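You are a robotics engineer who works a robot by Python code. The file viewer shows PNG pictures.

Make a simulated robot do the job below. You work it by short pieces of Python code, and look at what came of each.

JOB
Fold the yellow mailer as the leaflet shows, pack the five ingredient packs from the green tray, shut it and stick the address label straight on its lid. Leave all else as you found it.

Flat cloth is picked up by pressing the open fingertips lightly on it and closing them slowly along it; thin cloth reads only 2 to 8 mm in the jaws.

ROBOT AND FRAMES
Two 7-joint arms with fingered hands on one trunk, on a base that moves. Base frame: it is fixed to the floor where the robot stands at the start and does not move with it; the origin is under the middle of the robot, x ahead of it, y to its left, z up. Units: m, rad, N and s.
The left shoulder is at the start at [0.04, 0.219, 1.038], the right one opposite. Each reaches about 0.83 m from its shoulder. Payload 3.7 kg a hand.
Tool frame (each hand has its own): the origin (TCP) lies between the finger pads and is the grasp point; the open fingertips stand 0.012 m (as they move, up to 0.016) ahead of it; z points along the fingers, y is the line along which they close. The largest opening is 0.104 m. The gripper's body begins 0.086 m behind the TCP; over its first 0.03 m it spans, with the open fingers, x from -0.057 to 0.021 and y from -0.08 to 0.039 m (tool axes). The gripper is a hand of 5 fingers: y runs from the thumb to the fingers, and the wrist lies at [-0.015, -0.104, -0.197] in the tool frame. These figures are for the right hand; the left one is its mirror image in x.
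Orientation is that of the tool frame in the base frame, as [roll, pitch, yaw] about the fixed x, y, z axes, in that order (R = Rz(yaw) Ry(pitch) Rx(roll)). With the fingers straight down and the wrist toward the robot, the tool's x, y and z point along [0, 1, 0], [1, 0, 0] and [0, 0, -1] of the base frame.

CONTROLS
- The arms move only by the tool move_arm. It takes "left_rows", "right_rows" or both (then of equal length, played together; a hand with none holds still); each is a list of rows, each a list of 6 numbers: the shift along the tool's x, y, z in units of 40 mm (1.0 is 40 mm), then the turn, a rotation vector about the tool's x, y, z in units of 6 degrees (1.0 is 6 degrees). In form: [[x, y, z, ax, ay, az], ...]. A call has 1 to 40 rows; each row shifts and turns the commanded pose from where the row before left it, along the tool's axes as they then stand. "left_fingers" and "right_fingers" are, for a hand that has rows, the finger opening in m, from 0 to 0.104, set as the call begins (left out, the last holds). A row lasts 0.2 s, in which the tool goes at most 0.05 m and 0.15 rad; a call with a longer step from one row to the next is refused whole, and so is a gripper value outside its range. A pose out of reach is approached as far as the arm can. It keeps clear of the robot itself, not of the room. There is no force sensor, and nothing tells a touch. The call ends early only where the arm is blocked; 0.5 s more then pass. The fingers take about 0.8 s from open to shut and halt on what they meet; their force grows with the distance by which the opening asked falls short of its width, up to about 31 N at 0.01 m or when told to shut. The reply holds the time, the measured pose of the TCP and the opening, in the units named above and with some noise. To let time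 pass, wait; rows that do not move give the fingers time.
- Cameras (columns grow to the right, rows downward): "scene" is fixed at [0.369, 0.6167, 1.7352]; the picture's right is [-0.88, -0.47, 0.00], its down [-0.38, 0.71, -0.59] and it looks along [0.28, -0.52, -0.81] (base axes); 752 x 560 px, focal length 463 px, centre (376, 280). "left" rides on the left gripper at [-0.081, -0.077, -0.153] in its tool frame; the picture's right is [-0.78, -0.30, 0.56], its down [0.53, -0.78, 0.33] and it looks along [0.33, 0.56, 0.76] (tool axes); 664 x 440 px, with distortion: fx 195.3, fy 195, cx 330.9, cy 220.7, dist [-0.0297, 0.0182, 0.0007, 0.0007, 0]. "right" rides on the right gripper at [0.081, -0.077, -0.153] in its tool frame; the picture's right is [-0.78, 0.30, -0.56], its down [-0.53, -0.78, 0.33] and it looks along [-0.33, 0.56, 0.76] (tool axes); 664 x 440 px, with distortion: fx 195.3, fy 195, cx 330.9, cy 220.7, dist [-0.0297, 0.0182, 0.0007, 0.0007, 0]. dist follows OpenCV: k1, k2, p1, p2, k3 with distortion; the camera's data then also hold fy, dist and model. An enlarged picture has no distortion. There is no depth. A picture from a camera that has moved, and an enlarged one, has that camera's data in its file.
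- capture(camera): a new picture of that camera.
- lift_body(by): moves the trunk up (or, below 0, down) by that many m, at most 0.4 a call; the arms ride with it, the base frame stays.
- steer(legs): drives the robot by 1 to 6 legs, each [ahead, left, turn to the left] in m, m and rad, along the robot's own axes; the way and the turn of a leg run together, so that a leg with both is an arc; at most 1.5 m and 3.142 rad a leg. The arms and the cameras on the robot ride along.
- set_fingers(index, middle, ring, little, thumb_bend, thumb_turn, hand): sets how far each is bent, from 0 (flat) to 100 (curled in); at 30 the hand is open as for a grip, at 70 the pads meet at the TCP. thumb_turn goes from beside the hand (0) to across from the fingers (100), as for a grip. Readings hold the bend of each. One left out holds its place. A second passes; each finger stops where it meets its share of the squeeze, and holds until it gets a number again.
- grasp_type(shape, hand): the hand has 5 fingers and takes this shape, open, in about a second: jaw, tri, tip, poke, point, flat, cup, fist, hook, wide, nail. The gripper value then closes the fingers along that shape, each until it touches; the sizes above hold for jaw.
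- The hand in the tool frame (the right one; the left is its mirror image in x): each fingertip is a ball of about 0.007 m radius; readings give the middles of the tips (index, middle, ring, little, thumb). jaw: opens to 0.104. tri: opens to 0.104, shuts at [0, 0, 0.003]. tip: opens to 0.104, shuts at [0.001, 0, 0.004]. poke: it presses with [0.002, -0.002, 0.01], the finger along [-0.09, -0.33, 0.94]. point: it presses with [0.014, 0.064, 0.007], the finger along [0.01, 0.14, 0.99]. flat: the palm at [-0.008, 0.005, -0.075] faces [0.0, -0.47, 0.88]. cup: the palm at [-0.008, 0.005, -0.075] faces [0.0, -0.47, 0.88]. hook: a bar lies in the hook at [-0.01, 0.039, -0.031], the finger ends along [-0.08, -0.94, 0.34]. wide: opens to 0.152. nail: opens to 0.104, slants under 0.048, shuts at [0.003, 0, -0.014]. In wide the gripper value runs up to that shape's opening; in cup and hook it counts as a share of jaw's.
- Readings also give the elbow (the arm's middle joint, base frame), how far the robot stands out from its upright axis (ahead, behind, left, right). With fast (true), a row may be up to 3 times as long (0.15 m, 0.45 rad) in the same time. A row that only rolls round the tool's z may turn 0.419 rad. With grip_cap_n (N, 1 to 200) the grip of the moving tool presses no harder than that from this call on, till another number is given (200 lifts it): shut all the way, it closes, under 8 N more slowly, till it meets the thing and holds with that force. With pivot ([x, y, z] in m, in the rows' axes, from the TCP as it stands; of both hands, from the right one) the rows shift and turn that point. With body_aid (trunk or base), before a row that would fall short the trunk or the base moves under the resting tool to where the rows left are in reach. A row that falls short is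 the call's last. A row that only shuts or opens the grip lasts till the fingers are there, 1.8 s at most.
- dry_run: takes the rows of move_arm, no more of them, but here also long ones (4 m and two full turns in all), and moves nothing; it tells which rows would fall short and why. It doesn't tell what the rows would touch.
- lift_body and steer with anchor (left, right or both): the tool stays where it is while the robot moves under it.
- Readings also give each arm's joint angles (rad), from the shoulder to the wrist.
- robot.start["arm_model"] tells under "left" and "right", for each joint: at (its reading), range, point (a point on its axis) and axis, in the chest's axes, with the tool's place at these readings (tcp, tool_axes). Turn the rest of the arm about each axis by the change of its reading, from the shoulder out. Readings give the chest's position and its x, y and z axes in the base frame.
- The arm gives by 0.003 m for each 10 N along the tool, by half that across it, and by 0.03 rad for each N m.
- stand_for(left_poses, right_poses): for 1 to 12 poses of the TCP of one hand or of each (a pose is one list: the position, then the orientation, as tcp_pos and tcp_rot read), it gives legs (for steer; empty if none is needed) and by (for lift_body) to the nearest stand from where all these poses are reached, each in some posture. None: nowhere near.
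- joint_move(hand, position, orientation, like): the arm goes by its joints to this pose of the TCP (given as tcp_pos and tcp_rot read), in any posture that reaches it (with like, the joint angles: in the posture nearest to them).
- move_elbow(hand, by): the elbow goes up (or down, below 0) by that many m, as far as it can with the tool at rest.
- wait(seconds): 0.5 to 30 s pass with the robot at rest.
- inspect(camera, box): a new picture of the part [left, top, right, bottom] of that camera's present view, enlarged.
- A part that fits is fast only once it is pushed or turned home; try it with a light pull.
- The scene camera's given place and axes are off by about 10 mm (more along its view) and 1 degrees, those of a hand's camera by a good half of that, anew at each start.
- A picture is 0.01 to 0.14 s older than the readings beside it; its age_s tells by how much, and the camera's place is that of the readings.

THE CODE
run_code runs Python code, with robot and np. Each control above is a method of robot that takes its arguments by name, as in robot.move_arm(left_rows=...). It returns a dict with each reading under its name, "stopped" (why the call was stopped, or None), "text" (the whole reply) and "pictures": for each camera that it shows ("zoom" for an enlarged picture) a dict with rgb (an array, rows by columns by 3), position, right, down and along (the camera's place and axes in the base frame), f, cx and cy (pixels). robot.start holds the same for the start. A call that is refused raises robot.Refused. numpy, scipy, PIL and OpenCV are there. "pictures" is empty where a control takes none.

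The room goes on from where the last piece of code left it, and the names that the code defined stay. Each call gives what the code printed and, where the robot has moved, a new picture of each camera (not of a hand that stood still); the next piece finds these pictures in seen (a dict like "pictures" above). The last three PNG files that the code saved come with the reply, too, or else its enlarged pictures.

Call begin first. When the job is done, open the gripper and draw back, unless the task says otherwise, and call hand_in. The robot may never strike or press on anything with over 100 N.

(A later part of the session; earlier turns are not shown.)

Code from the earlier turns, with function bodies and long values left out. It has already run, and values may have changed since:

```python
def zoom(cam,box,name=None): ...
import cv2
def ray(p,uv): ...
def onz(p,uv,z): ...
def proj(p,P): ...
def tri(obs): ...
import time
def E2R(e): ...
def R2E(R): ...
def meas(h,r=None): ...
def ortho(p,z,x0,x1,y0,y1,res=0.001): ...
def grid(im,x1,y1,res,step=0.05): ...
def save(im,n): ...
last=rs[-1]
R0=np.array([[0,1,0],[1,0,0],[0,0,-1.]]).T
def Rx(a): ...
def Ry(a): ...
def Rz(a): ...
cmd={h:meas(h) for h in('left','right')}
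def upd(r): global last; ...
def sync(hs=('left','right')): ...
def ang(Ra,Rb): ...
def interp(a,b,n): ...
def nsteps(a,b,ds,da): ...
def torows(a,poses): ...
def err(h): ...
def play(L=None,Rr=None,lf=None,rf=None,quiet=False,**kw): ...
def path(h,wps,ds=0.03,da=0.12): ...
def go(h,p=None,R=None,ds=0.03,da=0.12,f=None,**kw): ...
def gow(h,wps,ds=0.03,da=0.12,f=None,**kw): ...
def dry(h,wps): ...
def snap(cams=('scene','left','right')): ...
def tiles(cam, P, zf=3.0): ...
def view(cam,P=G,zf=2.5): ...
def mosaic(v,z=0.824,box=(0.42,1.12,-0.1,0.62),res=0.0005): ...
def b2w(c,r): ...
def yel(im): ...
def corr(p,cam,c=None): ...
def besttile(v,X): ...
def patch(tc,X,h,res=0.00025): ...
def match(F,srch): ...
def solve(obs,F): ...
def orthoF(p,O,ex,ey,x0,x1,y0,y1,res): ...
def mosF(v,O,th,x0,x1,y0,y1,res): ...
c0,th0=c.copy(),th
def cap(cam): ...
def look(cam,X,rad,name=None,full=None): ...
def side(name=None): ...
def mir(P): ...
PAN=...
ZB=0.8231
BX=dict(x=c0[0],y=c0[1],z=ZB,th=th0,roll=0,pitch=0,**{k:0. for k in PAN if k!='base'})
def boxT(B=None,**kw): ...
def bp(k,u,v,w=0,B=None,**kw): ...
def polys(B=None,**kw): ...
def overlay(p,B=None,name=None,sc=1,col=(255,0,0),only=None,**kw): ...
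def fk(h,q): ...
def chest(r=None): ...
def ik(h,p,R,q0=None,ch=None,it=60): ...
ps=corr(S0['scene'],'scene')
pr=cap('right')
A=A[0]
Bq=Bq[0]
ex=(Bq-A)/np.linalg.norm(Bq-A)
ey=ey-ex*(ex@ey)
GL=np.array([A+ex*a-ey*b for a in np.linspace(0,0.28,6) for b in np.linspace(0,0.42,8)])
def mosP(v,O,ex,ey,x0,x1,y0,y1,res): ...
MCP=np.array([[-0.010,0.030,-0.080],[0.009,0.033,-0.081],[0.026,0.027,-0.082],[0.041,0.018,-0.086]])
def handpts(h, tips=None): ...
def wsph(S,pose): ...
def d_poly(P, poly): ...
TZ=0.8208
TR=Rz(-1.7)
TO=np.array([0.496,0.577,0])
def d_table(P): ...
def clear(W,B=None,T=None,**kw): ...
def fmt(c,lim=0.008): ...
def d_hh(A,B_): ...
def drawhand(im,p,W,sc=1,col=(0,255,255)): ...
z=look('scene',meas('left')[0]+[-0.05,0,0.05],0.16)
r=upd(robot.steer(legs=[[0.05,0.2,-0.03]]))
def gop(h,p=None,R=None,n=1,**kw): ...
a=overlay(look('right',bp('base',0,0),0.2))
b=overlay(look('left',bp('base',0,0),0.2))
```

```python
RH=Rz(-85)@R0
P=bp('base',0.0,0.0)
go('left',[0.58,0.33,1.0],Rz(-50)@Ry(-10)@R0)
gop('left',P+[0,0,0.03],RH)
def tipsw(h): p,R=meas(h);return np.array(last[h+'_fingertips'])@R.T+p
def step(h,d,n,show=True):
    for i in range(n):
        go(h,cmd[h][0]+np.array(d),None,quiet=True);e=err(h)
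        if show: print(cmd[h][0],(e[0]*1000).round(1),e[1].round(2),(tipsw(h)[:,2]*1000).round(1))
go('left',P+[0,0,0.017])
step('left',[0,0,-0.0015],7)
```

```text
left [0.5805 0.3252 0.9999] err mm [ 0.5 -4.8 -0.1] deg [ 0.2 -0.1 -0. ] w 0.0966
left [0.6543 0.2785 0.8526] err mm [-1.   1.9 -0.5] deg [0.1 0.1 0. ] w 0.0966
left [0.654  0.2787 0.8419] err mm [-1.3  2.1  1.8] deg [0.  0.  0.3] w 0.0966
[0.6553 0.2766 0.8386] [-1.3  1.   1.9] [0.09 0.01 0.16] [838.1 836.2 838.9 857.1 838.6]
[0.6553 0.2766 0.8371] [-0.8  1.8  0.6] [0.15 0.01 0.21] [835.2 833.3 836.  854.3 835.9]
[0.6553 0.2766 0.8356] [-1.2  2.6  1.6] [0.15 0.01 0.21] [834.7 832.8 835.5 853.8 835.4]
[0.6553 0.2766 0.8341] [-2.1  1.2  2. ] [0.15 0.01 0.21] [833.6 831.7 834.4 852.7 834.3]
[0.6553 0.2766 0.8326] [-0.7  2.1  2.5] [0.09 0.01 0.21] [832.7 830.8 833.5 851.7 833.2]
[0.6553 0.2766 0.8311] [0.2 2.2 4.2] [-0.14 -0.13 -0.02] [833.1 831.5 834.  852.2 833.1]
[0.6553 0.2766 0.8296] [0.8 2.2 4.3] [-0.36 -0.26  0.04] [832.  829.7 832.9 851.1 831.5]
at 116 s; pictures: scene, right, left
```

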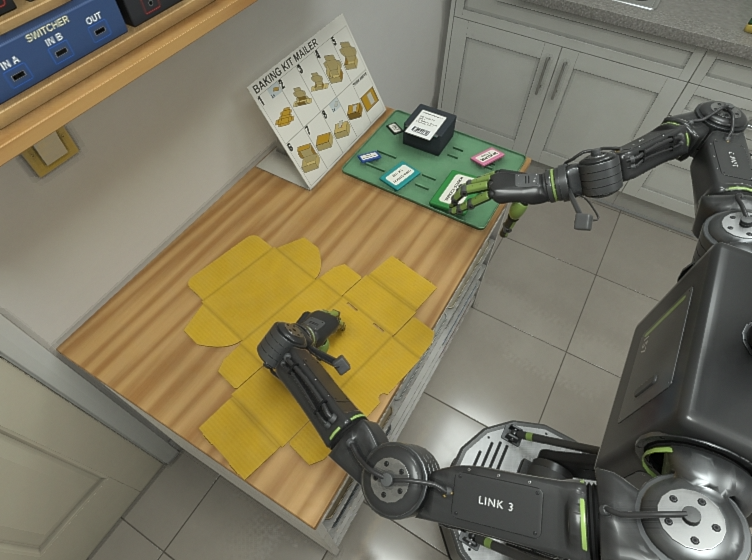

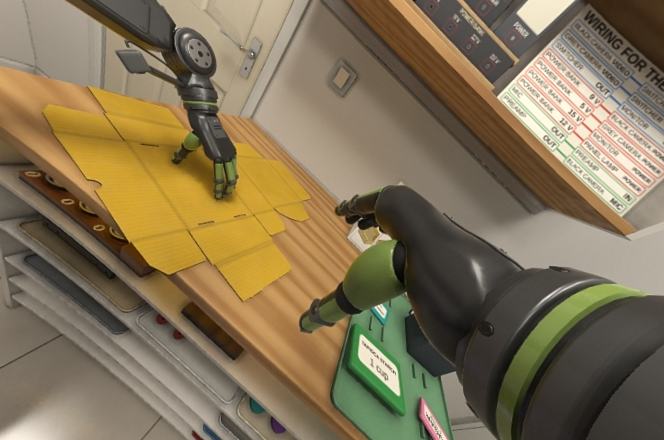

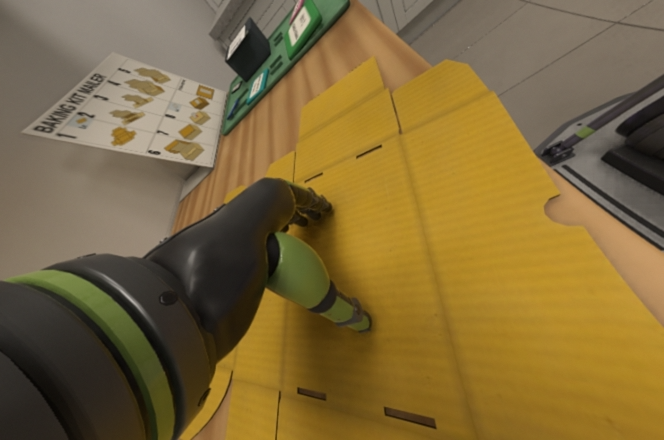

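```python
step('left',[0,0,-0.001],2)
print(last['left_fingertips'])
def tab(a,b,z=0): return TO+TR@np.array([a,b,0])+[0,0,z]   # a: in from the front edge, b: left of the left edge
tgt=tab(0.1105,-0.305);print(tgt)
dth=-1.7-BX['th']
p,R=cmd['left'];c=np.array([BX['x'],BX['y'],0])
pn=tgt+Rz(dth)@(p-c)
go('left',pn,Rz(dth)@R,ds=0.006,da=0.03)
BX.update(x=tgt[0],y=tgt[1],th=-1.7)
def show(cams=('scene','right','left'),X=None,rad=0.25,name='a.png',B=None,**kw):
    X=bp('base',0.02,0,0.04) if X is None else X
    ims=[]
    for c_ in cams:
        z=look(c_,X,rad);im=overlay(z,B,**kw);ims.append(cv2.resize(im,None,fx=560/im.shape[0],fy=560/im.shape[0],interpolation=cv2.INTER_CUBIC));Z[c_]=z
    save(np.hstack(ims),name)
Z={}
show(('scene','right'),rad=0.3)
```

```text
[0.6553 0.2766 0.8286] [0.4 2.1 5.2] [-0.7  -0.23 -0.13] [832.2 830.8 833.1 851.3 831.1]
[0.6553 0.2766 0.8276] [-1.2  0.9  5.9] [-0.64 -0.34 -0.02] [831.9 830.4 832.8 851.  830.8]
[[-0.0062, 0.0592, 0.0023], [0.0113, 0.0589, 0.0038], [0.0286, 0.0601, 0.0015], [0.0434, 0.0544, -0.0167], [-0.0004, -0.0588, 0.002]]
[0.5974 0.2689 0.    ]
left [0.6004 0.2696 0.8336] err mm [3.  0.7 6. ] deg [-0.4 -0.9  0.3] w 0.1016
at 120 s; pictures: scene, left, a.png
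```

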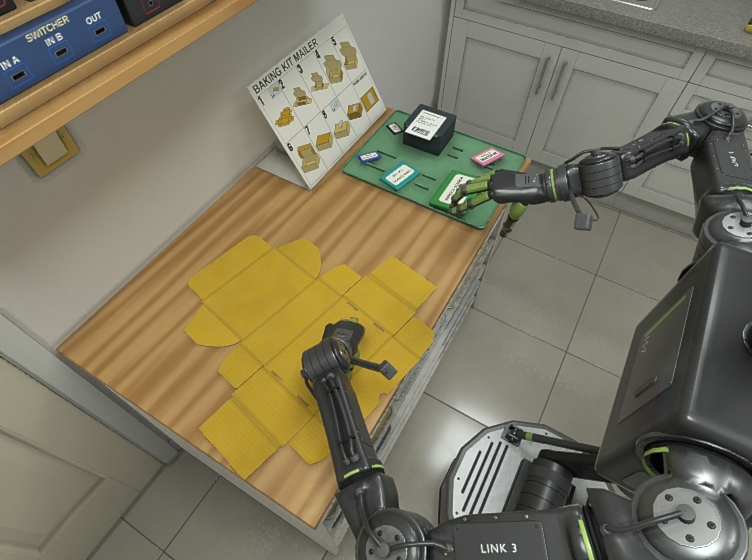

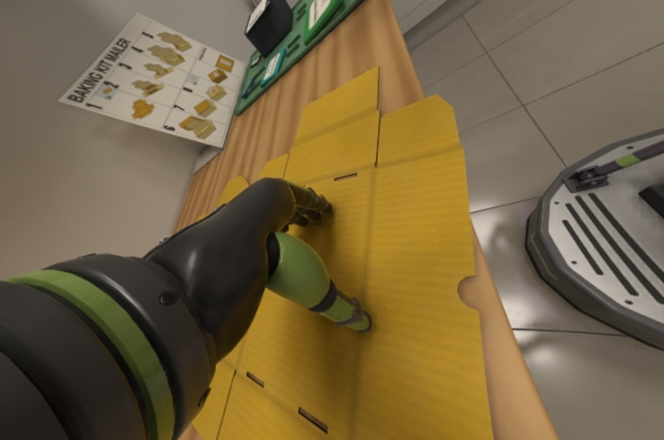

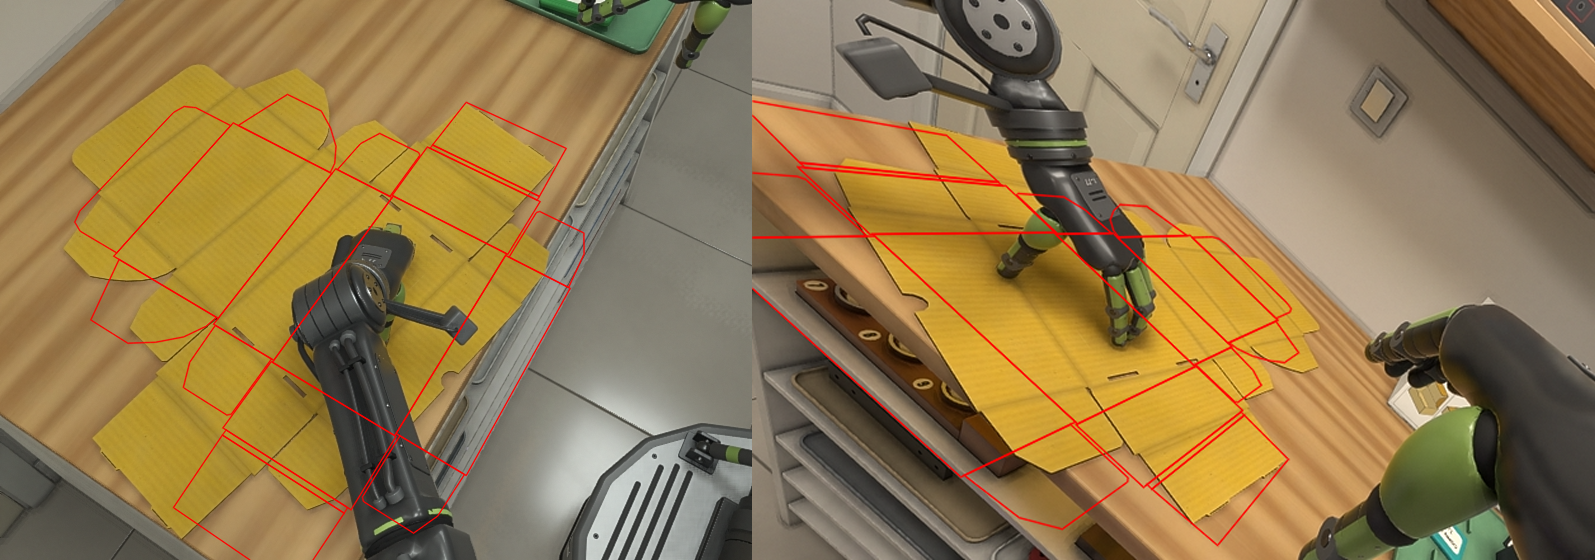

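```python
BX.update(x=c0[0],y=c0[1],th=th0)
go('left',cmd['left'][0]+[0,0,0.02])
p=cap('left');print(p['position'])
z=look('left',[0.5,0.19,0.823],0.09)
im=ortho(z,0.822,0.44,0.56,0.08,0.30,0.0002);im=grid(im,0.56,0.30,0.0002,0.02)
def dl(im,a,b,x1,y1,res,col=(255,0,0)): cv2.line(im,(int((y1-a[1])/res),int((x1-a[0])/res)),(int((y1-b[1])/res),int((x1-b[0])/res)),col,1)
dl(im,tab(0,0),tab(0,-1),0.56,0.30,0.0002)
for k,P in polys().items():
    for i in range(len(P)): dl(im,P[i],P[(i+1)%len(P)],0.56,0.30,0.0002)
save(im,'a.png')
upd(robot.grasp_type(shape='flat',hand='right'));print(last['right_fingertips'])
```

```text
left [0.5957 0.2692 0.8499] err mm [-1.7  0.3  2.3] deg [ 0.5 -0.3 -0.1] w 0.1015
[0.5033 0.3193 1.0021]
[[0.0124, 0.0929, -0.0198], [-0.0116, 0.1006, -0.015], [-0.0327, 0.0912, -0.0169], [-0.0531, 0.0715, -0.032], [0.047, 0.0518, -0.0453]]
at 122 s; pictures: scene, right, left, a.png
```

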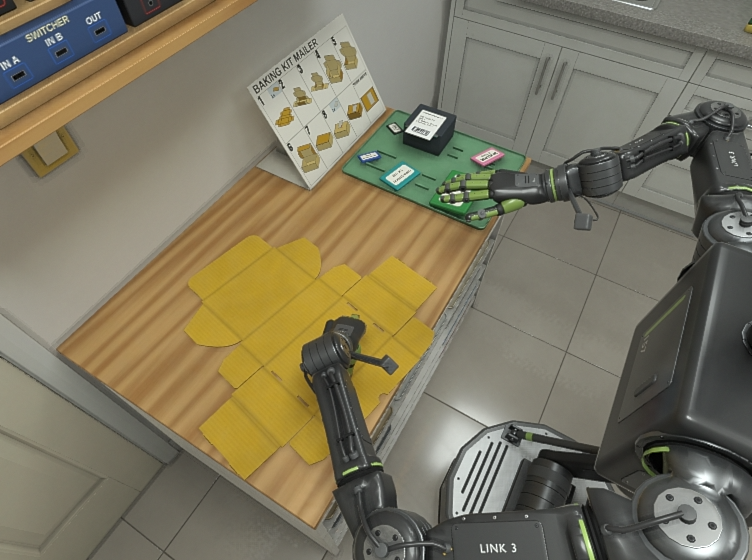

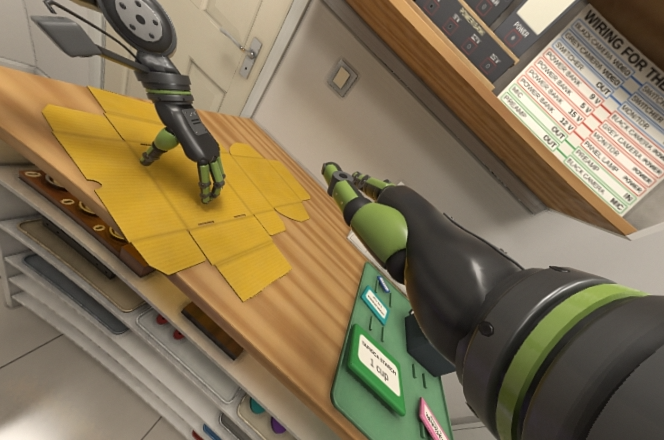

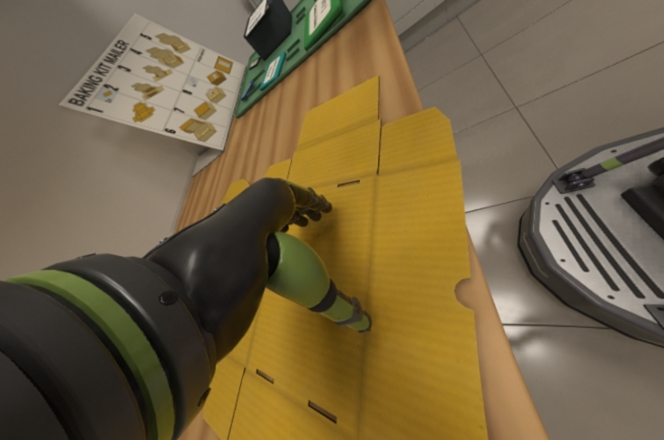

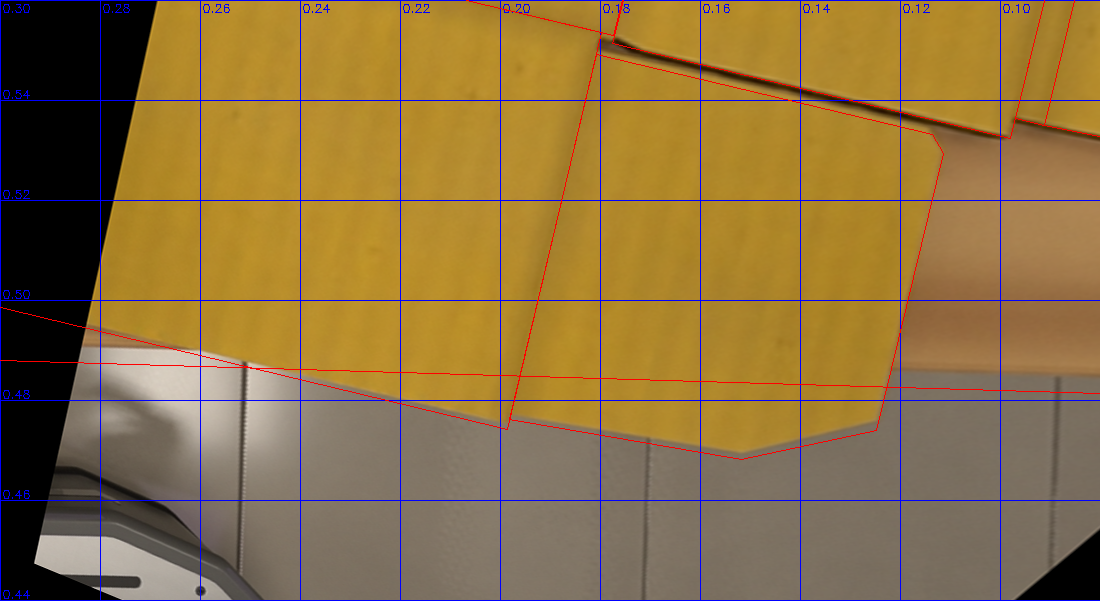

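```python
TO=np.array([0.4995,0.577,0])
def tips(h): return np.array(last[h+'_fingertips'])
def pf(X,R,loc): return (np.array(X,float)-R@np.array(loc),R)
def check(h,poses,Bs=None,tp=None,other=True,lim=0.008,q0=None,every=1,oW=None):
    S=handpts(h,tp);o='left' if h=='right' else 'right';Wo=oW if oW is not None else wsph(handpts(o),cmd[o]);q=q0
    for i,po in enumerate(poses):
        q,n,m,el=ik(h,po[0],po[1],q)
        if i%every and i!=len(poses)-1: continue
        W=wsph(S,po);kw=Bs[i] if Bs else {}
        hh=d_hh(W,Wo)
        print(i,{k:round(float(v),1) for k,v in kw.items()},po[0].round(3),'ik %.1f m %.2f'%(n*1000,m),fmt(clear(W,**kw),lim),('hh',hh) if hh[0]<30 else '')
def hold(h,P,R,press=0.004,zs=None):
    # set the lowest fingertip on the plane z=zs and press
    zs=ZB if zs is None else zs
    t=tips(h)@R.T;P=np.array([P[0],P[1],zs+0.007-t[:,2].min()])
    gop(h,P+[0,0,0.012],R,quiet=True);go(h,P-[0,0,press],ds=0.008,quiet=True)
    e=err(h);print(h,'hold err',(e[0]*1000).round(1),e[1].round(1),'tips z',(tipsw(h)[:,2]*1000).round(1))
hold('left',bp('base',0.0,0.0),Rz(-80)@R0)
tm=tips('right')[1]
def fwpose(th):
    r=np.interp(th,[-10,8,25,200],[0.0775,0.0775,0.066,0.066]);v=np.interp(th,[10,60],[-0.110,-0.08])
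    R=Rz(np.interp(th,[0,60],[12,5]))@Ry(np.interp(th,[0,30,90,140],[-52,-48,-35,-15]))@R0
    return pf(bp('fw',-0.0765-r,v,-0.009,fw=th),R,tm)
ths=[-12,-5,0,5,10,15,20,30,45,60,75,90,105,120,135]
check('right',[fwpose(t) for t in ths],[dict(fw=max(t,0)) for t in ths])
p0=fwpose(-12);pre=(p0[0]+[-0.03,0,0],p0[1]);up=(pre[0]+[0,-0.05,0.15],pre[1]);print(dry('right',[up,pre]+[fwpose(t) for t in ths]))
```

```text
left hold err [0.  0.3 2.9] [-0.5 -0.5  0. ] tips z [831.5 829.7 832.5 852.9 830.6]
0 {'fw': 0.0} [0.432 0.205 0.702] ik 0.1 m 0.72 table:-1.9(1) 
1 {'fw': 0.0} [0.43  0.205 0.712] ik 0.0 m 0.73 fw:6.7(1) table:0.5(1) 
2 {'fw': 0.0} [0.429 0.205 0.718] ik 0.0 m 0.74 fw:0.0(1) efr:3.3(1) table:1.6(1) 
3 {'fw': 5.0} [0.427 0.206 0.726] ik 0.0 m 0.74 fw:0.0(1) efr:3.3(1) table:2.0(1) 
4 {'fw': 10.0} [0.427 0.206 0.733] ik 0.0 m 0.75 fw:-0.0(1) efr:3.3(1) table:3.1(1) 
5 {'fw': 15.0} [0.431 0.208 0.739] ik 0.0 m 0.74 fw:-0.0(1) efr:4.2(2) table:3.8(2) 
6 {'fw': 20.0} [0.435 0.21  0.745] ik 0.0 m 0.73 fw:0.0(1) efr:4.0(2) table:6.4(2) 
7 {'fw': 30.0} [0.44  0.216 0.756] ik 0.0 m 0.71 fw:0.0(1) efr:3.8(2) 
8 {'fw': 45.0} [0.446 0.223 0.775] ik 0.0 m 0.67 fw:0.0(1) efr:4.4(2) 
9 {'fw': 60.0} [0.455 0.231 0.791] ik 0.0 m 0.62 fw:0.0(1) 
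10 {'fw': 75.0} [0.465 0.227 0.803] ik 0.0 m 0.61 fw:0.0(1) 
11 {'fw': 90.0} [0.477 0.223 0.812] ik 0.0 m 0.61 fw:0.0(1) 
12 {'fw': 105.0} [0.486 0.218 0.821] ik 0.0 m 0.59 fw:0.0(1) 
13 {'fw': 120.0} [0.496 0.213 0.825] ik 0.0 m 0.57 fw:0.0(1) 
14 {'fw': 135.0} [0.505 0.209 0.826] ik 0.0 m 0.54 fw:0.0(1) 
right hand would fall short: row 1, 2, 3, 4 (row 1: joint 4 at its end (1 is at the shoulder); short by 0.267 m and 0.471 rad; another posture of the arm reaches the last pose; with body_aid the robot looks for a place from which the rows are in reach)
right fingertips at the last pose, as now bent (base frame): [[0.587, 0.226, 0.873], [0.602, 0.205, 0.876], [0.595, 0.183, 0.879], [0.571, 0.159, 0.88], [0.542, 0.251, 0.888]]
at 124 s; pictures: scene, left
```

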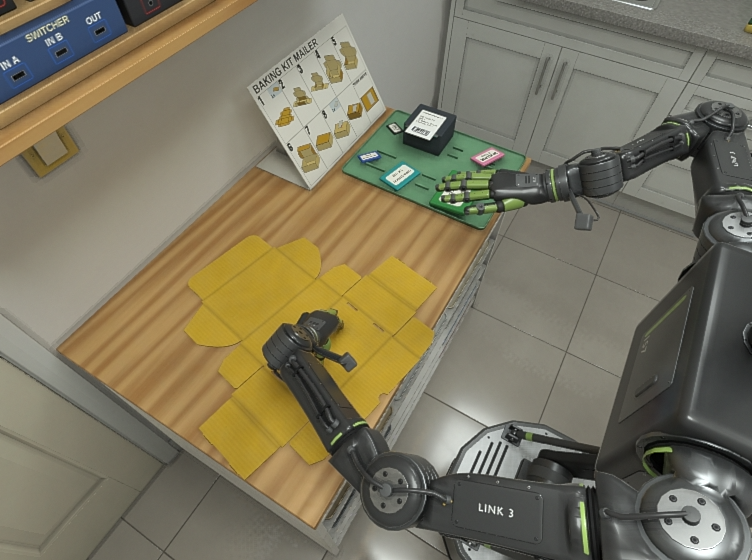

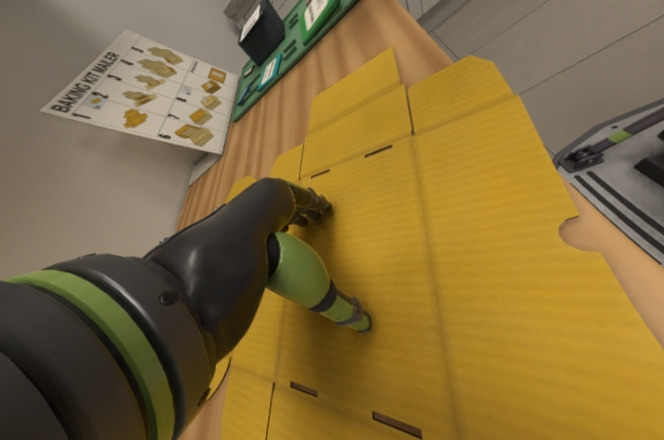

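```python
def fwpose(th):
    r=np.interp(th,[-20,-5,8,25,200],[0.083,0.0785,0.0775,0.066,0.066]);v=np.interp(th,[10,60],[-0.108,-0.08])
    R=Rz(np.interp(th,[0,60],[16,5]))@Ry(np.interp(th,[0,30,90,140],[-50,-46,-35,-15]))@R0
    return pf(bp('fw',-0.0765-r,v,-0.009,fw=th),R,tm)
p0=fwpose(-10);pre=(p0[0]+[-0.02,0,0],p0[1])
w1=(np.array([0.45,0.0,0.88]),Rz(25)@Ry(-25)@R0);w2=(np.array([0.39,0.1,0.8]),Rz(20)@Ry(-40)@R0)
print(dry('right',[w1,w2,pre]+[fwpose(t) for t in ths[1:]]))
check('right',path('right',[w1,w2,pre]),lim=0.03,every=2)
```

```text
every row is in reach
right fingertips at the last pose, as now bent (base frame): [[0.587, 0.226, 0.873], [0.602, 0.205, 0.876], [0.595, 0.183, 0.878], [0.571, 0.159, 0.88], [0.542, 0.251, 0.888]]
0 {} [ 0.467 -0.011  1.024] ik 0.0 m 0.01  
2 {} [ 0.46  -0.006  0.966] ik 0.0 m 0.04  
4 {} [ 0.453 -0.002  0.909] ik 0.0 m 0.13  
6 {} [0.438 0.02  0.864] ik 0.0 m 0.18  
8 {} [0.414 0.06  0.832] ik 0.0 m 0.24  
10 {} [0.39 0.1  0.8 ] ik 0.0 m 0.37  
12 {} [0.397 0.141 0.763] ik 0.0 m 0.59 efr:21.2(2) 
14 {} [0.403 0.182 0.725] ik 0.0 m 0.86 fw:9.7(1) efr:6.7(1) table:20.6(1) 
15 {} [0.406 0.203 0.706] ik 0.0 m 0.77 fw:18.5(1) efr:20.2(1) table:20.9(1)
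at 124 s; pictures: scene
```

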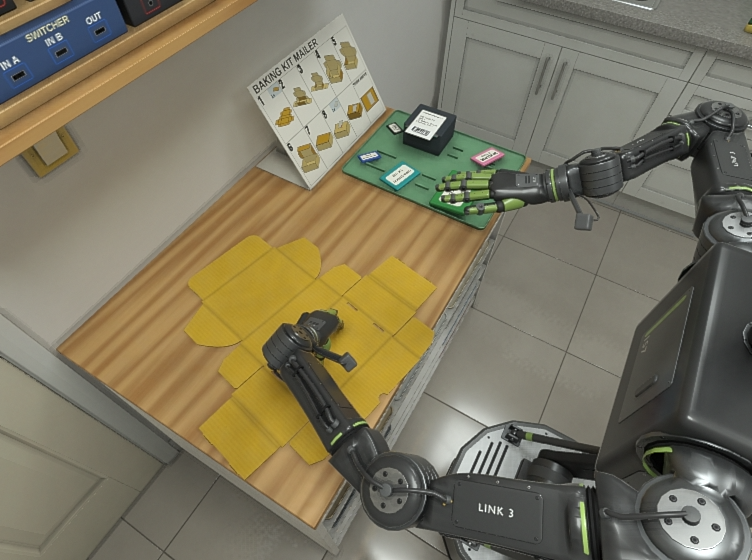

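```python
w2=(np.array([0.375,0.1,0.8]),Rz(20)@Ry(-40)@R0);w3=(pre[0]+[-0.015,-0.02,0],pre[1])
gow('right',[w1,w2,w3]);gop('right',*pre)
gop('right',*fwpose(-10),ds=0.01)
print(tipsw('right'),err('left'))
show(('scene','left','right'),X=[0.49,0.2,0.82],rad=0.08)
```

```text
right [0.3912 0.1848 0.7042] err mm [-0.1  2.  -2.2] deg [ 0.3  0.  -0.1] w 0.0
right [0.4069 0.2018 0.7072] err mm [ 0.6 -1.   0.8] deg [-0.1 -0.1 -0.1] w 0.0
right [0.4267 0.2031 0.7071] err mm [0.4 0.3 0.7] deg [-0.  -0.3 -0. ] w 0.0
[[0.4656 0.2268 0.793 ]
 [0.4801 0.2059 0.8028]
 [0.4779 0.1835 0.7979]
 [0.4619 0.1577 0.7836]
 [0.4157 0.2412 0.7802]] (array([ 0.0018, -0.0002,  0.0038]), array([-0.7835, -0.3711,  0.0251]))
at 131 s; pictures: scene, right
```

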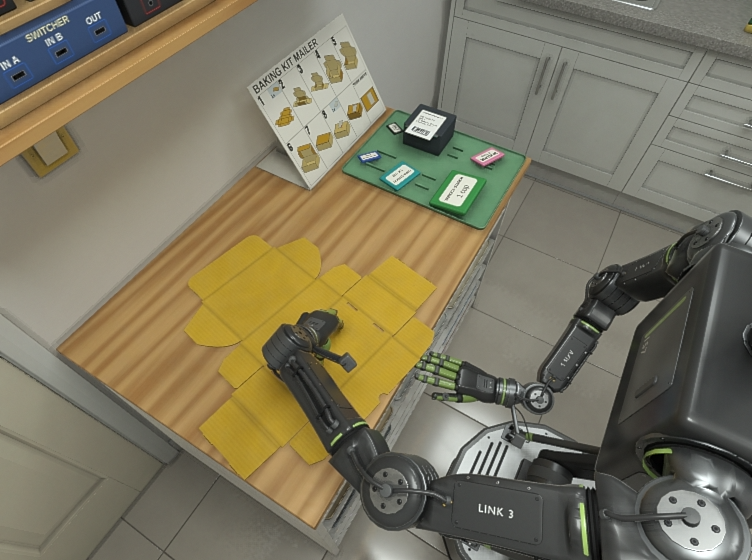

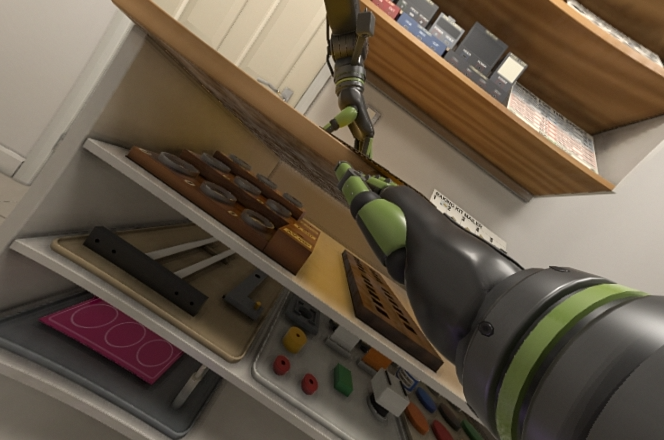

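```python
play(Rr=[fwpose(t) for t in np.arange(-8,31,2)])
print(err('left'))
show(('scene','left'),X=bp('base',-0.07,0,0.02),rad=0.2,name='b.png',fw=30)
import os;print(os.listdir('.')[-5:])
```

```text
right [0.4376 0.2141 0.7566] err mm [ 0.1 -0.  -1.7] deg [ 0.2  0.6 -0. ] w 0.0
(array([0.0017, 0.0005, 0.006 ]), array([-0.2552, -0.3946,  0.1977]))
['c.png', '.shown', 'printed.txt', 'pics', 'b.png']
at 135 s; pictures: scene, right, left, b.png
```

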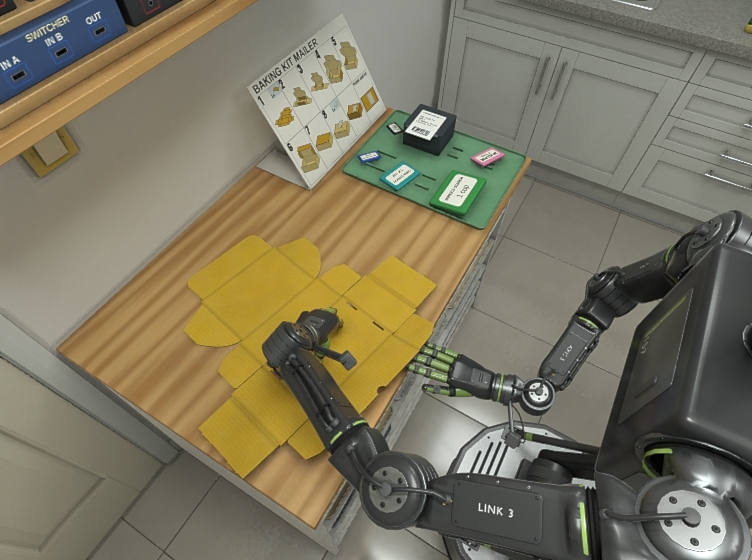

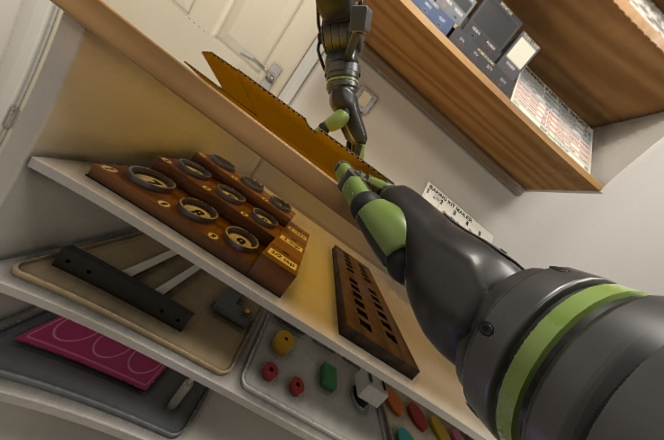

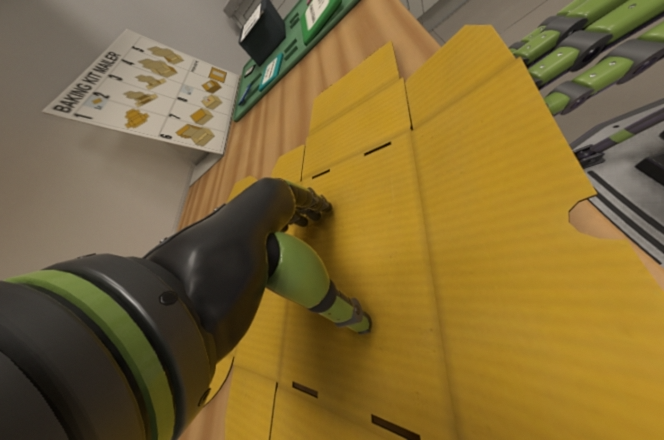

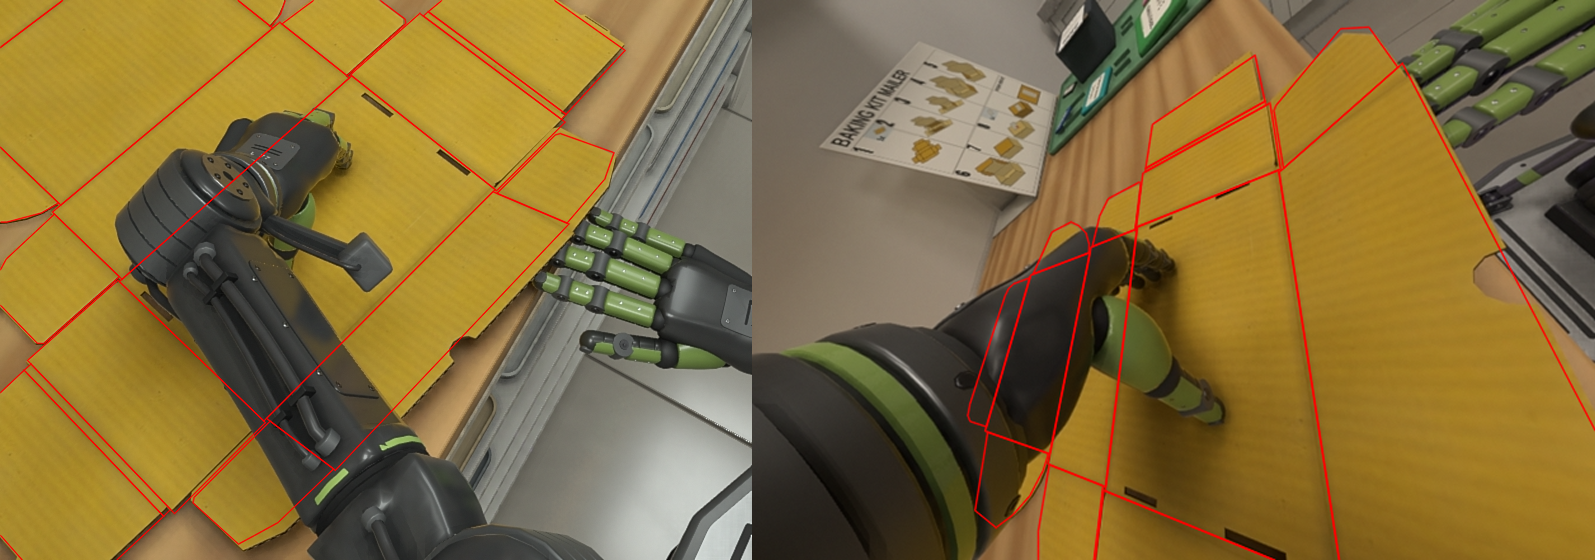

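```python
go('left',cmd['left'][0]+[0,0,-0.002])
play(Rr=[fwpose(t) for t in np.arange(34,91,4)])
print(err('left'))
show(('scene','left'),X=bp('base',-0.07,0,0.02),rad=0.2,name='a.png',fw=90)
play(Rr=[fwpose(t) for t in np.arange(86,29,-4)])
print(err('left'))
show(('scene','left'),X=bp('base',-0.07,0,0.02),rad=0.2,name='b.png',fw=60)
```

```text
left [0.658  0.278  0.8364] err mm [2.7 1.4 8.1] deg [-0.4 -0.5  0. ] w 0.0963
right [0.4781 0.2248 0.8146] err mm [1.3 2.2 2.4] deg [0.  0.2 0.1] w 0.096
(array([0.0035, 0.0017, 0.0052]), array([-0.8445, -0.6756,  0.3662]))
right [0.4388 0.2146 0.7585] err mm [1.3 0.5 0.2] deg [0.  0.8 0.1] w 0.096
(array([0.0028, 0.0008, 0.0053]), array([-1.0708, -0.7151,  0.2506]))
at 148 s; pictures: scene, right, left, a.png, b.png
```

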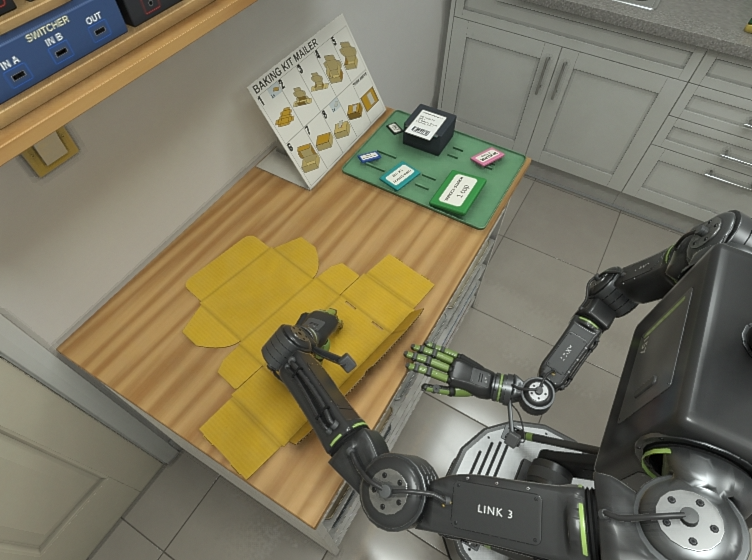

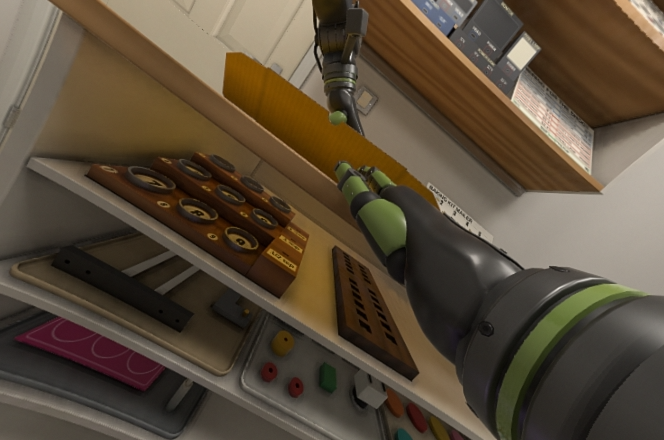

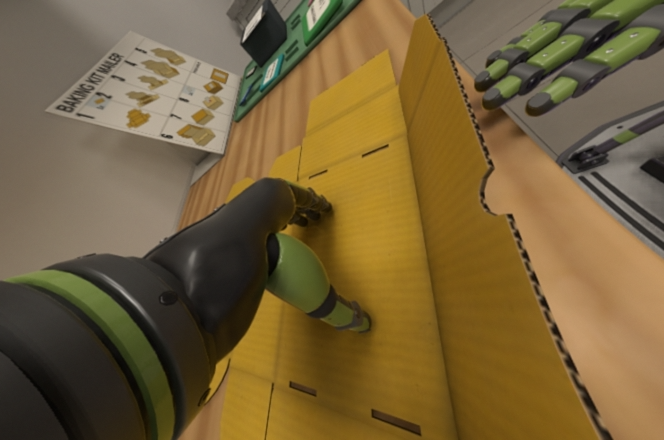

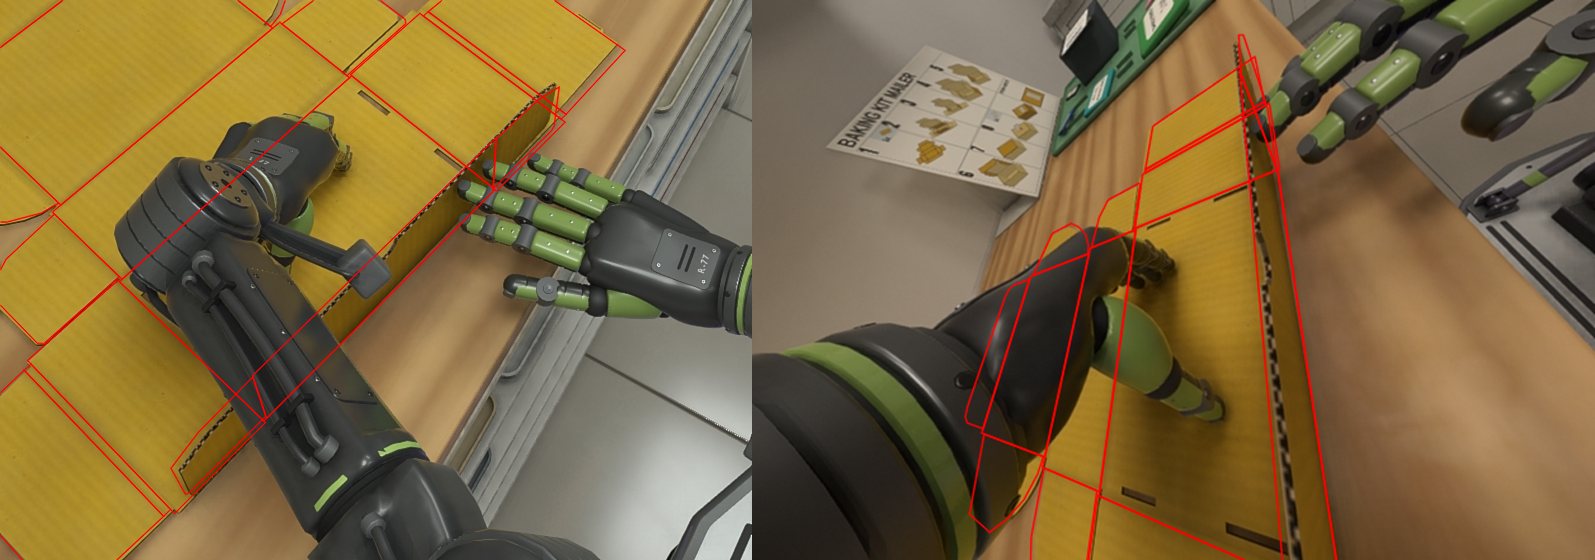

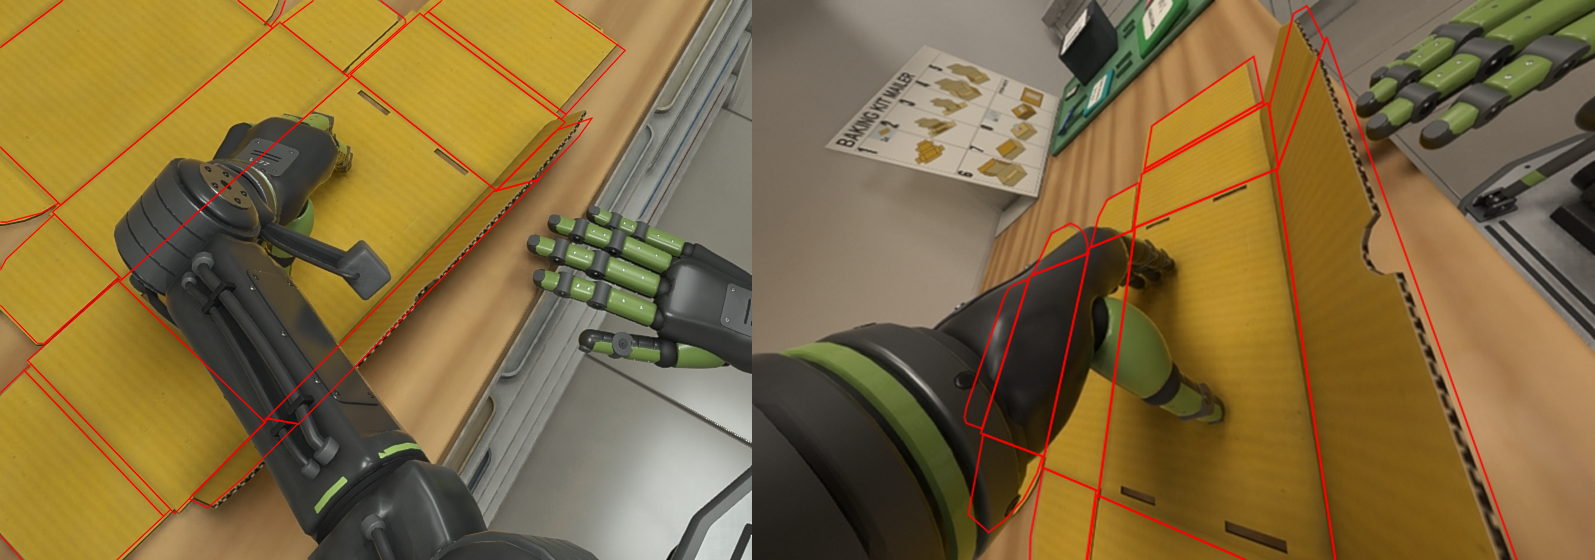

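```python
from scipy.ndimage import map_coordinates,gaussian_filter
from scipy.optimize import minimize
HINGE_EDGE={'fw':0,'bw':0,'lid':0,'tuck':0}
def edgesamples():
    E={}
    for k,(par,pt,ax,poly) in PAN.items():
        P=np.array(poly);pts=[];dirs=[];wt=[]
        for i in range(len(P)):
            a,b=P[i],P[(i+1)%len(P)];L=np.linalg.norm(b-a);d=(b-a)/L
            if L<0.01: continue
            for t in np.arange(0.003,L,0.006):
                q=a+d*t;w=1.0
                for k2,(par2,pt2,ax2,_) in PAN.items():
                    if par2 is not None and(k2==k or par2==k):
                        n=np.array([-ax2[1],ax2[0]])
                        if abs((q-np.array(pt2))@n)<1e-4: w=0.5 if k2==k else 0
                if w: pts.append([*q,-0.001]);dirs.append([*d,0]);wt.append(w)
        if k=='base':
            for su in(1,-1):
                for sv in(1,-1):
                    for t in np.linspace(0.027,0.054,6): pts.append([su*t,sv*0.114,-0.0005]);dirs.append([1,0,0]);wt.append(1.5)
        if pts: E[k]=(np.array(pts),np.array(dirs),np.array(wt))
    return E
ES=edgesamples()
def armsph():
    W=[]
    for h in('left','right'):
        po=meas(h);W.append(wsph(handpts(h),po));wr=po[0]+po[1]@[0.015 if h=='left' else -0.015,-0.104,-0.197];el=np.array(last[h+'_elbow'])
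        W.append(np.array([[*(wr+(el-wr)*t),0.045,30] for t in np.linspace(0,1,10)]))
    return np.concatenate(W)
def prep(p,sig=2.0):
    im=np.log(p['rgb'].astype(np.float32)+25);im=np.dstack([im.mean(2),(im[...,0]-im[...,2])*1.0])
    im=gaussian_filter(im,(0.8,0.8,0));gx=np.gradient(im,axis=1);gy=np.gradient(im,axis=0)
    J=np.stack([(gx*gx).sum(2),(gx*gy).sum(2),(gy*gy).sum(2)]);m=np.sqrt(J[0]+J[2])+1e-6;J=J/m**2*np.tanh(m/0.04)
    return gaussian_filter(J,(0,sig,sig))
def visible(p,P,own,T,occ):
    o=p['position'];D=P-o;vis=np.ones(len(P),bool)
    for k in PAN:
        R,t=T[k];ol=(o-t)@R;Dl=D@R
        s=(-0.001-ol[2])/np.where(np.abs(Dl[:,2])<1e-9,1e-9,Dl[:,2]);Q=ol[:2]+Dl[:,:2]*s[:,None]
        a=np.array(PAN[k][3]);e=np.roll(a,-1,0)-a;e/=np.linalg.norm(e,axis=1)[:,None];q=Q[:,None]-a[None];cr=e[None,:,0]*q[...,1]-e[None,:,1]*q[...,0]
        ins=(cr>0.0005).all(1)|(cr<-0.0005).all(1)
        vis&=~(ins&(s>0)&((1-s)*np.linalg.norm(D,axis=1)>0.004)&(own!=k))
    if occ is not None:
        C=occ[:,:3]-o;keep=np.linalg.norm(C,axis=1)>occ[:,3]+0.004;C=C[keep];r=occ[keep,3];L=np.linalg.norm(D,axis=1);U=D/L[:,None];s=U@C.T
        d2=(C*C).sum(1)[None]-s*s;vis&=~((d2<(r[None]+0.002)**2)&(s>0)&(s<L[:,None])).any(1)
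    return vis
def desc(ks):
    if any(k in('x','y','z','th','roll','pitch') for k in ks): return [k for k in PAN if k in ES]
    out=set(ks)
    for k in PAN:
        if PAN[k][0] in out: out.add(k)
    return [k for k in PAN if k in out and k in ES]
def samples(T,ks):
    P=np.concatenate([ES[k][0]@T[k][0].T+T[k][1] for k in ks]);D=np.concatenate([ES[k][1]@T[k][0].T for k in ks])
    return P,D,np.concatenate([ES[k][2] for k in ks]),np.concatenate([[k]*len(ES[k][2]) for k in ks])
def score(pics,Js,B,ks,vis=None):
    T=boxT(B);P,D,w,own=samples(T,ks);tot=0;V=[]
    for j,(p,J) in enumerate(zip(pics,Js)):
        v=vis[j] if vis is not None else visible(p,P,own,T,p.get('occ'))&((P-p['position'])@p['along']>0.03)
        V.append(v)
        if not v.any(): continue
        uv=proj(p,P[v]);t=proj(p,P[v]+D[v]*0.001)-uv;t/=np.linalg.norm(t,axis=1)[:,None]+1e-9;nx,ny=-t[:,1],t[:,0]
        a,b,c_=[map_coordinates(J[i],[uv[:,1],uv[:,0]],order=1) for i in range(3)]
        s=(a-c_)*(nx*nx-ny*ny)+4*b*nx*ny
        tot+=(w[v]*s).sum()
    return tot,V
def grab(cams=('scene','right','left'),X=None,rad=0.25):
    X=bp('base',0.02,0,0.04) if X is None else X;out=[];occ=armsph()
    for c_ in cams:
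        z=look(c_,X,rad);z['occ']=occ;z['cam']=c_;out.append(z)
    return out
def fit(pics,scan={},keys=(),B=None,commit=True,sigs=(3.5,2.0)):
    B=dict(B or BX);Js=[prep(p,sigs[0]) for p in pics]
    for k,(lo,hi) in scan.items():
        xs=np.linspace(lo,hi,max(9,int((hi-lo)/(0.0015 if k in 'xyz' else 0.5 if k=='th' else 1.5))));ks=desc([k])
        sc=[score(pics,Js,{**B,k:x},ks)[0] for x in xs];B[k]=float(xs[np.argmax(sc)])
    keys=list(dict.fromkeys(list(keys)+list(scan)));ks=desc(keys);st=np.array([0.001 if k in('x','y','z') else 0.3 if k in('th','roll','pitch') else 1.0 for k in keys])
    for sg in sigs:
        Js=[prep(p,sg) for p in pics];_,V=score(pics,Js,B,ks);x0=np.array([B[k] for k in keys])
        f=lambda x:-score(pics,Js,{**B,**dict(zip(keys,x0+x*st))},ks,V)[0]+0.01*(x*x).sum()
        r=minimize(f,np.zeros(len(keys)),method='L-BFGS-B',options=dict(eps=0.15,maxiter=25));B.update({k:float(v) for k,v in zip(keys,x0+r.x*st)})
    print('fit',{k:round(B[k],4 if k in('x','y','z') else 1) for k in keys})
    if commit: BX.update(B)
    return B
NP=[0]
def draw(pics,B=None,H=480,name=None,ov=True,**kw):
    B={**(B or BX),**kw};T=boxT(B);ims=[]
    for p in pics:
        s=H/p['rgb'].shape[0];im=cv2.resize(p['rgb'],None,fx=s,fy=s,interpolation=cv2.INTER_AREA if s<1 else cv2.INTER_CUBIC)
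        if ov:
            P,D,w,own=samples(T,desc(['x']));v=visible(p,P,own,T,p.get('occ'))&((P-p['position'])@p['along']>0.03)
            for u in (proj(p,P[v])+0.5)*s-0.5:
                if abs(u).max()<5000: cv2.circle(im,(int(u[0]*16),int(u[1]*16)),20,(255,0,0),-1,cv2.LINE_AA,4)
        ims.append(im)
    NP[0]+=1;name=name or 'v%d.png'%NP[0];save(np.hstack(ims),name)
t=time.time()
pics=grab(('scene','left'),rad=0.3)
fit(pics,{'fw':(50,80)},['x','y','th','efl','efr']);print(time.time()-t)
draw(pics)
```

```text
fit {'x': 0.6589, 'y': 0.2754, 'th': -12.3, 'efl': -0.7, 'efr': 0.3, 'fw': 60.9}
10.892696619033813
at 151 s; pictures: v1.png
```

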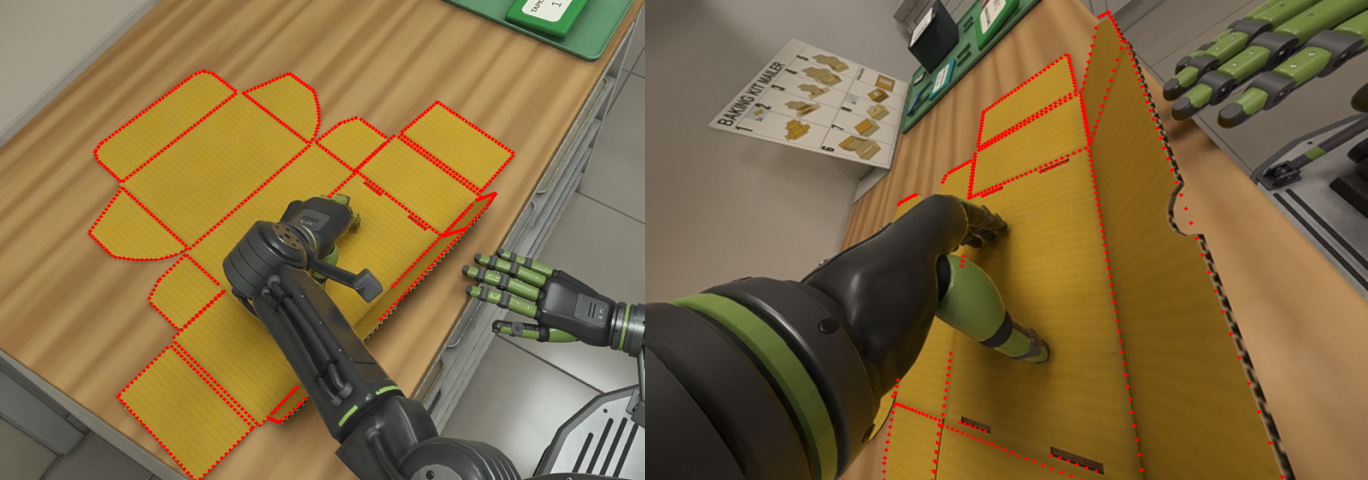

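```python
def fwpose(th):
    r=0.066;v=np.interp(th,[30,60],[-0.09,-0.03])
    R=Rz(np.interp(th,[0,60],[16,0]))@Ry(np.interp(th,[0,30,90,140],[-50,-46,-30,-10]))@R0
    return pf(bp('fw',-0.0765-r,v,-0.009,fw=th),R,tm)
print(fmt(clear(wsph(handpts('left'),meas('left')),fw=118),0.02))
gow('right',[fwpose(45),fwpose(55)],ds=0.015)
play(Rr=[fwpose(t) for t in np.arange(59,116,4)])
pics=grab(('scene','left'),rad=0.3);fit(pics,{'fw':(100,130)},['x','y','th']);draw(pics)
play(Rr=[fwpose(t) for t in np.arange(111,60,-5)])
pics=grab(('scene','left'),rad=0.3);fit(pics,{'fw':(60,110)},['x','y','th']);draw(pics)
```

```text
base:0.4(4) fw:1.9(14) table:2.7(4)
right [0.4649 0.273  0.7879] err mm [ 3.7  1.8 -1.7] deg [-0.   0.9 -0.1] w 0.096
right [0.5039 0.2703 0.8302] err mm [ 0.2  1.5 -1.9] deg [0.1 0.4 0.2] w 0.096
fit {'x': 0.6587, 'y': 0.2756, 'th': -12.5, 'fw': 114.1}
right [0.4675 0.2816 0.7944] err mm [ 1.2 -0.4 -1.6] deg [-0.2  0.6 -0.1] w 0.096
fit {'x': 0.6589, 'y': 0.2759, 'th': -12.5, 'fw': 87.1}
at 167 s; pictures: scene, right, v2.png, v3.png
```

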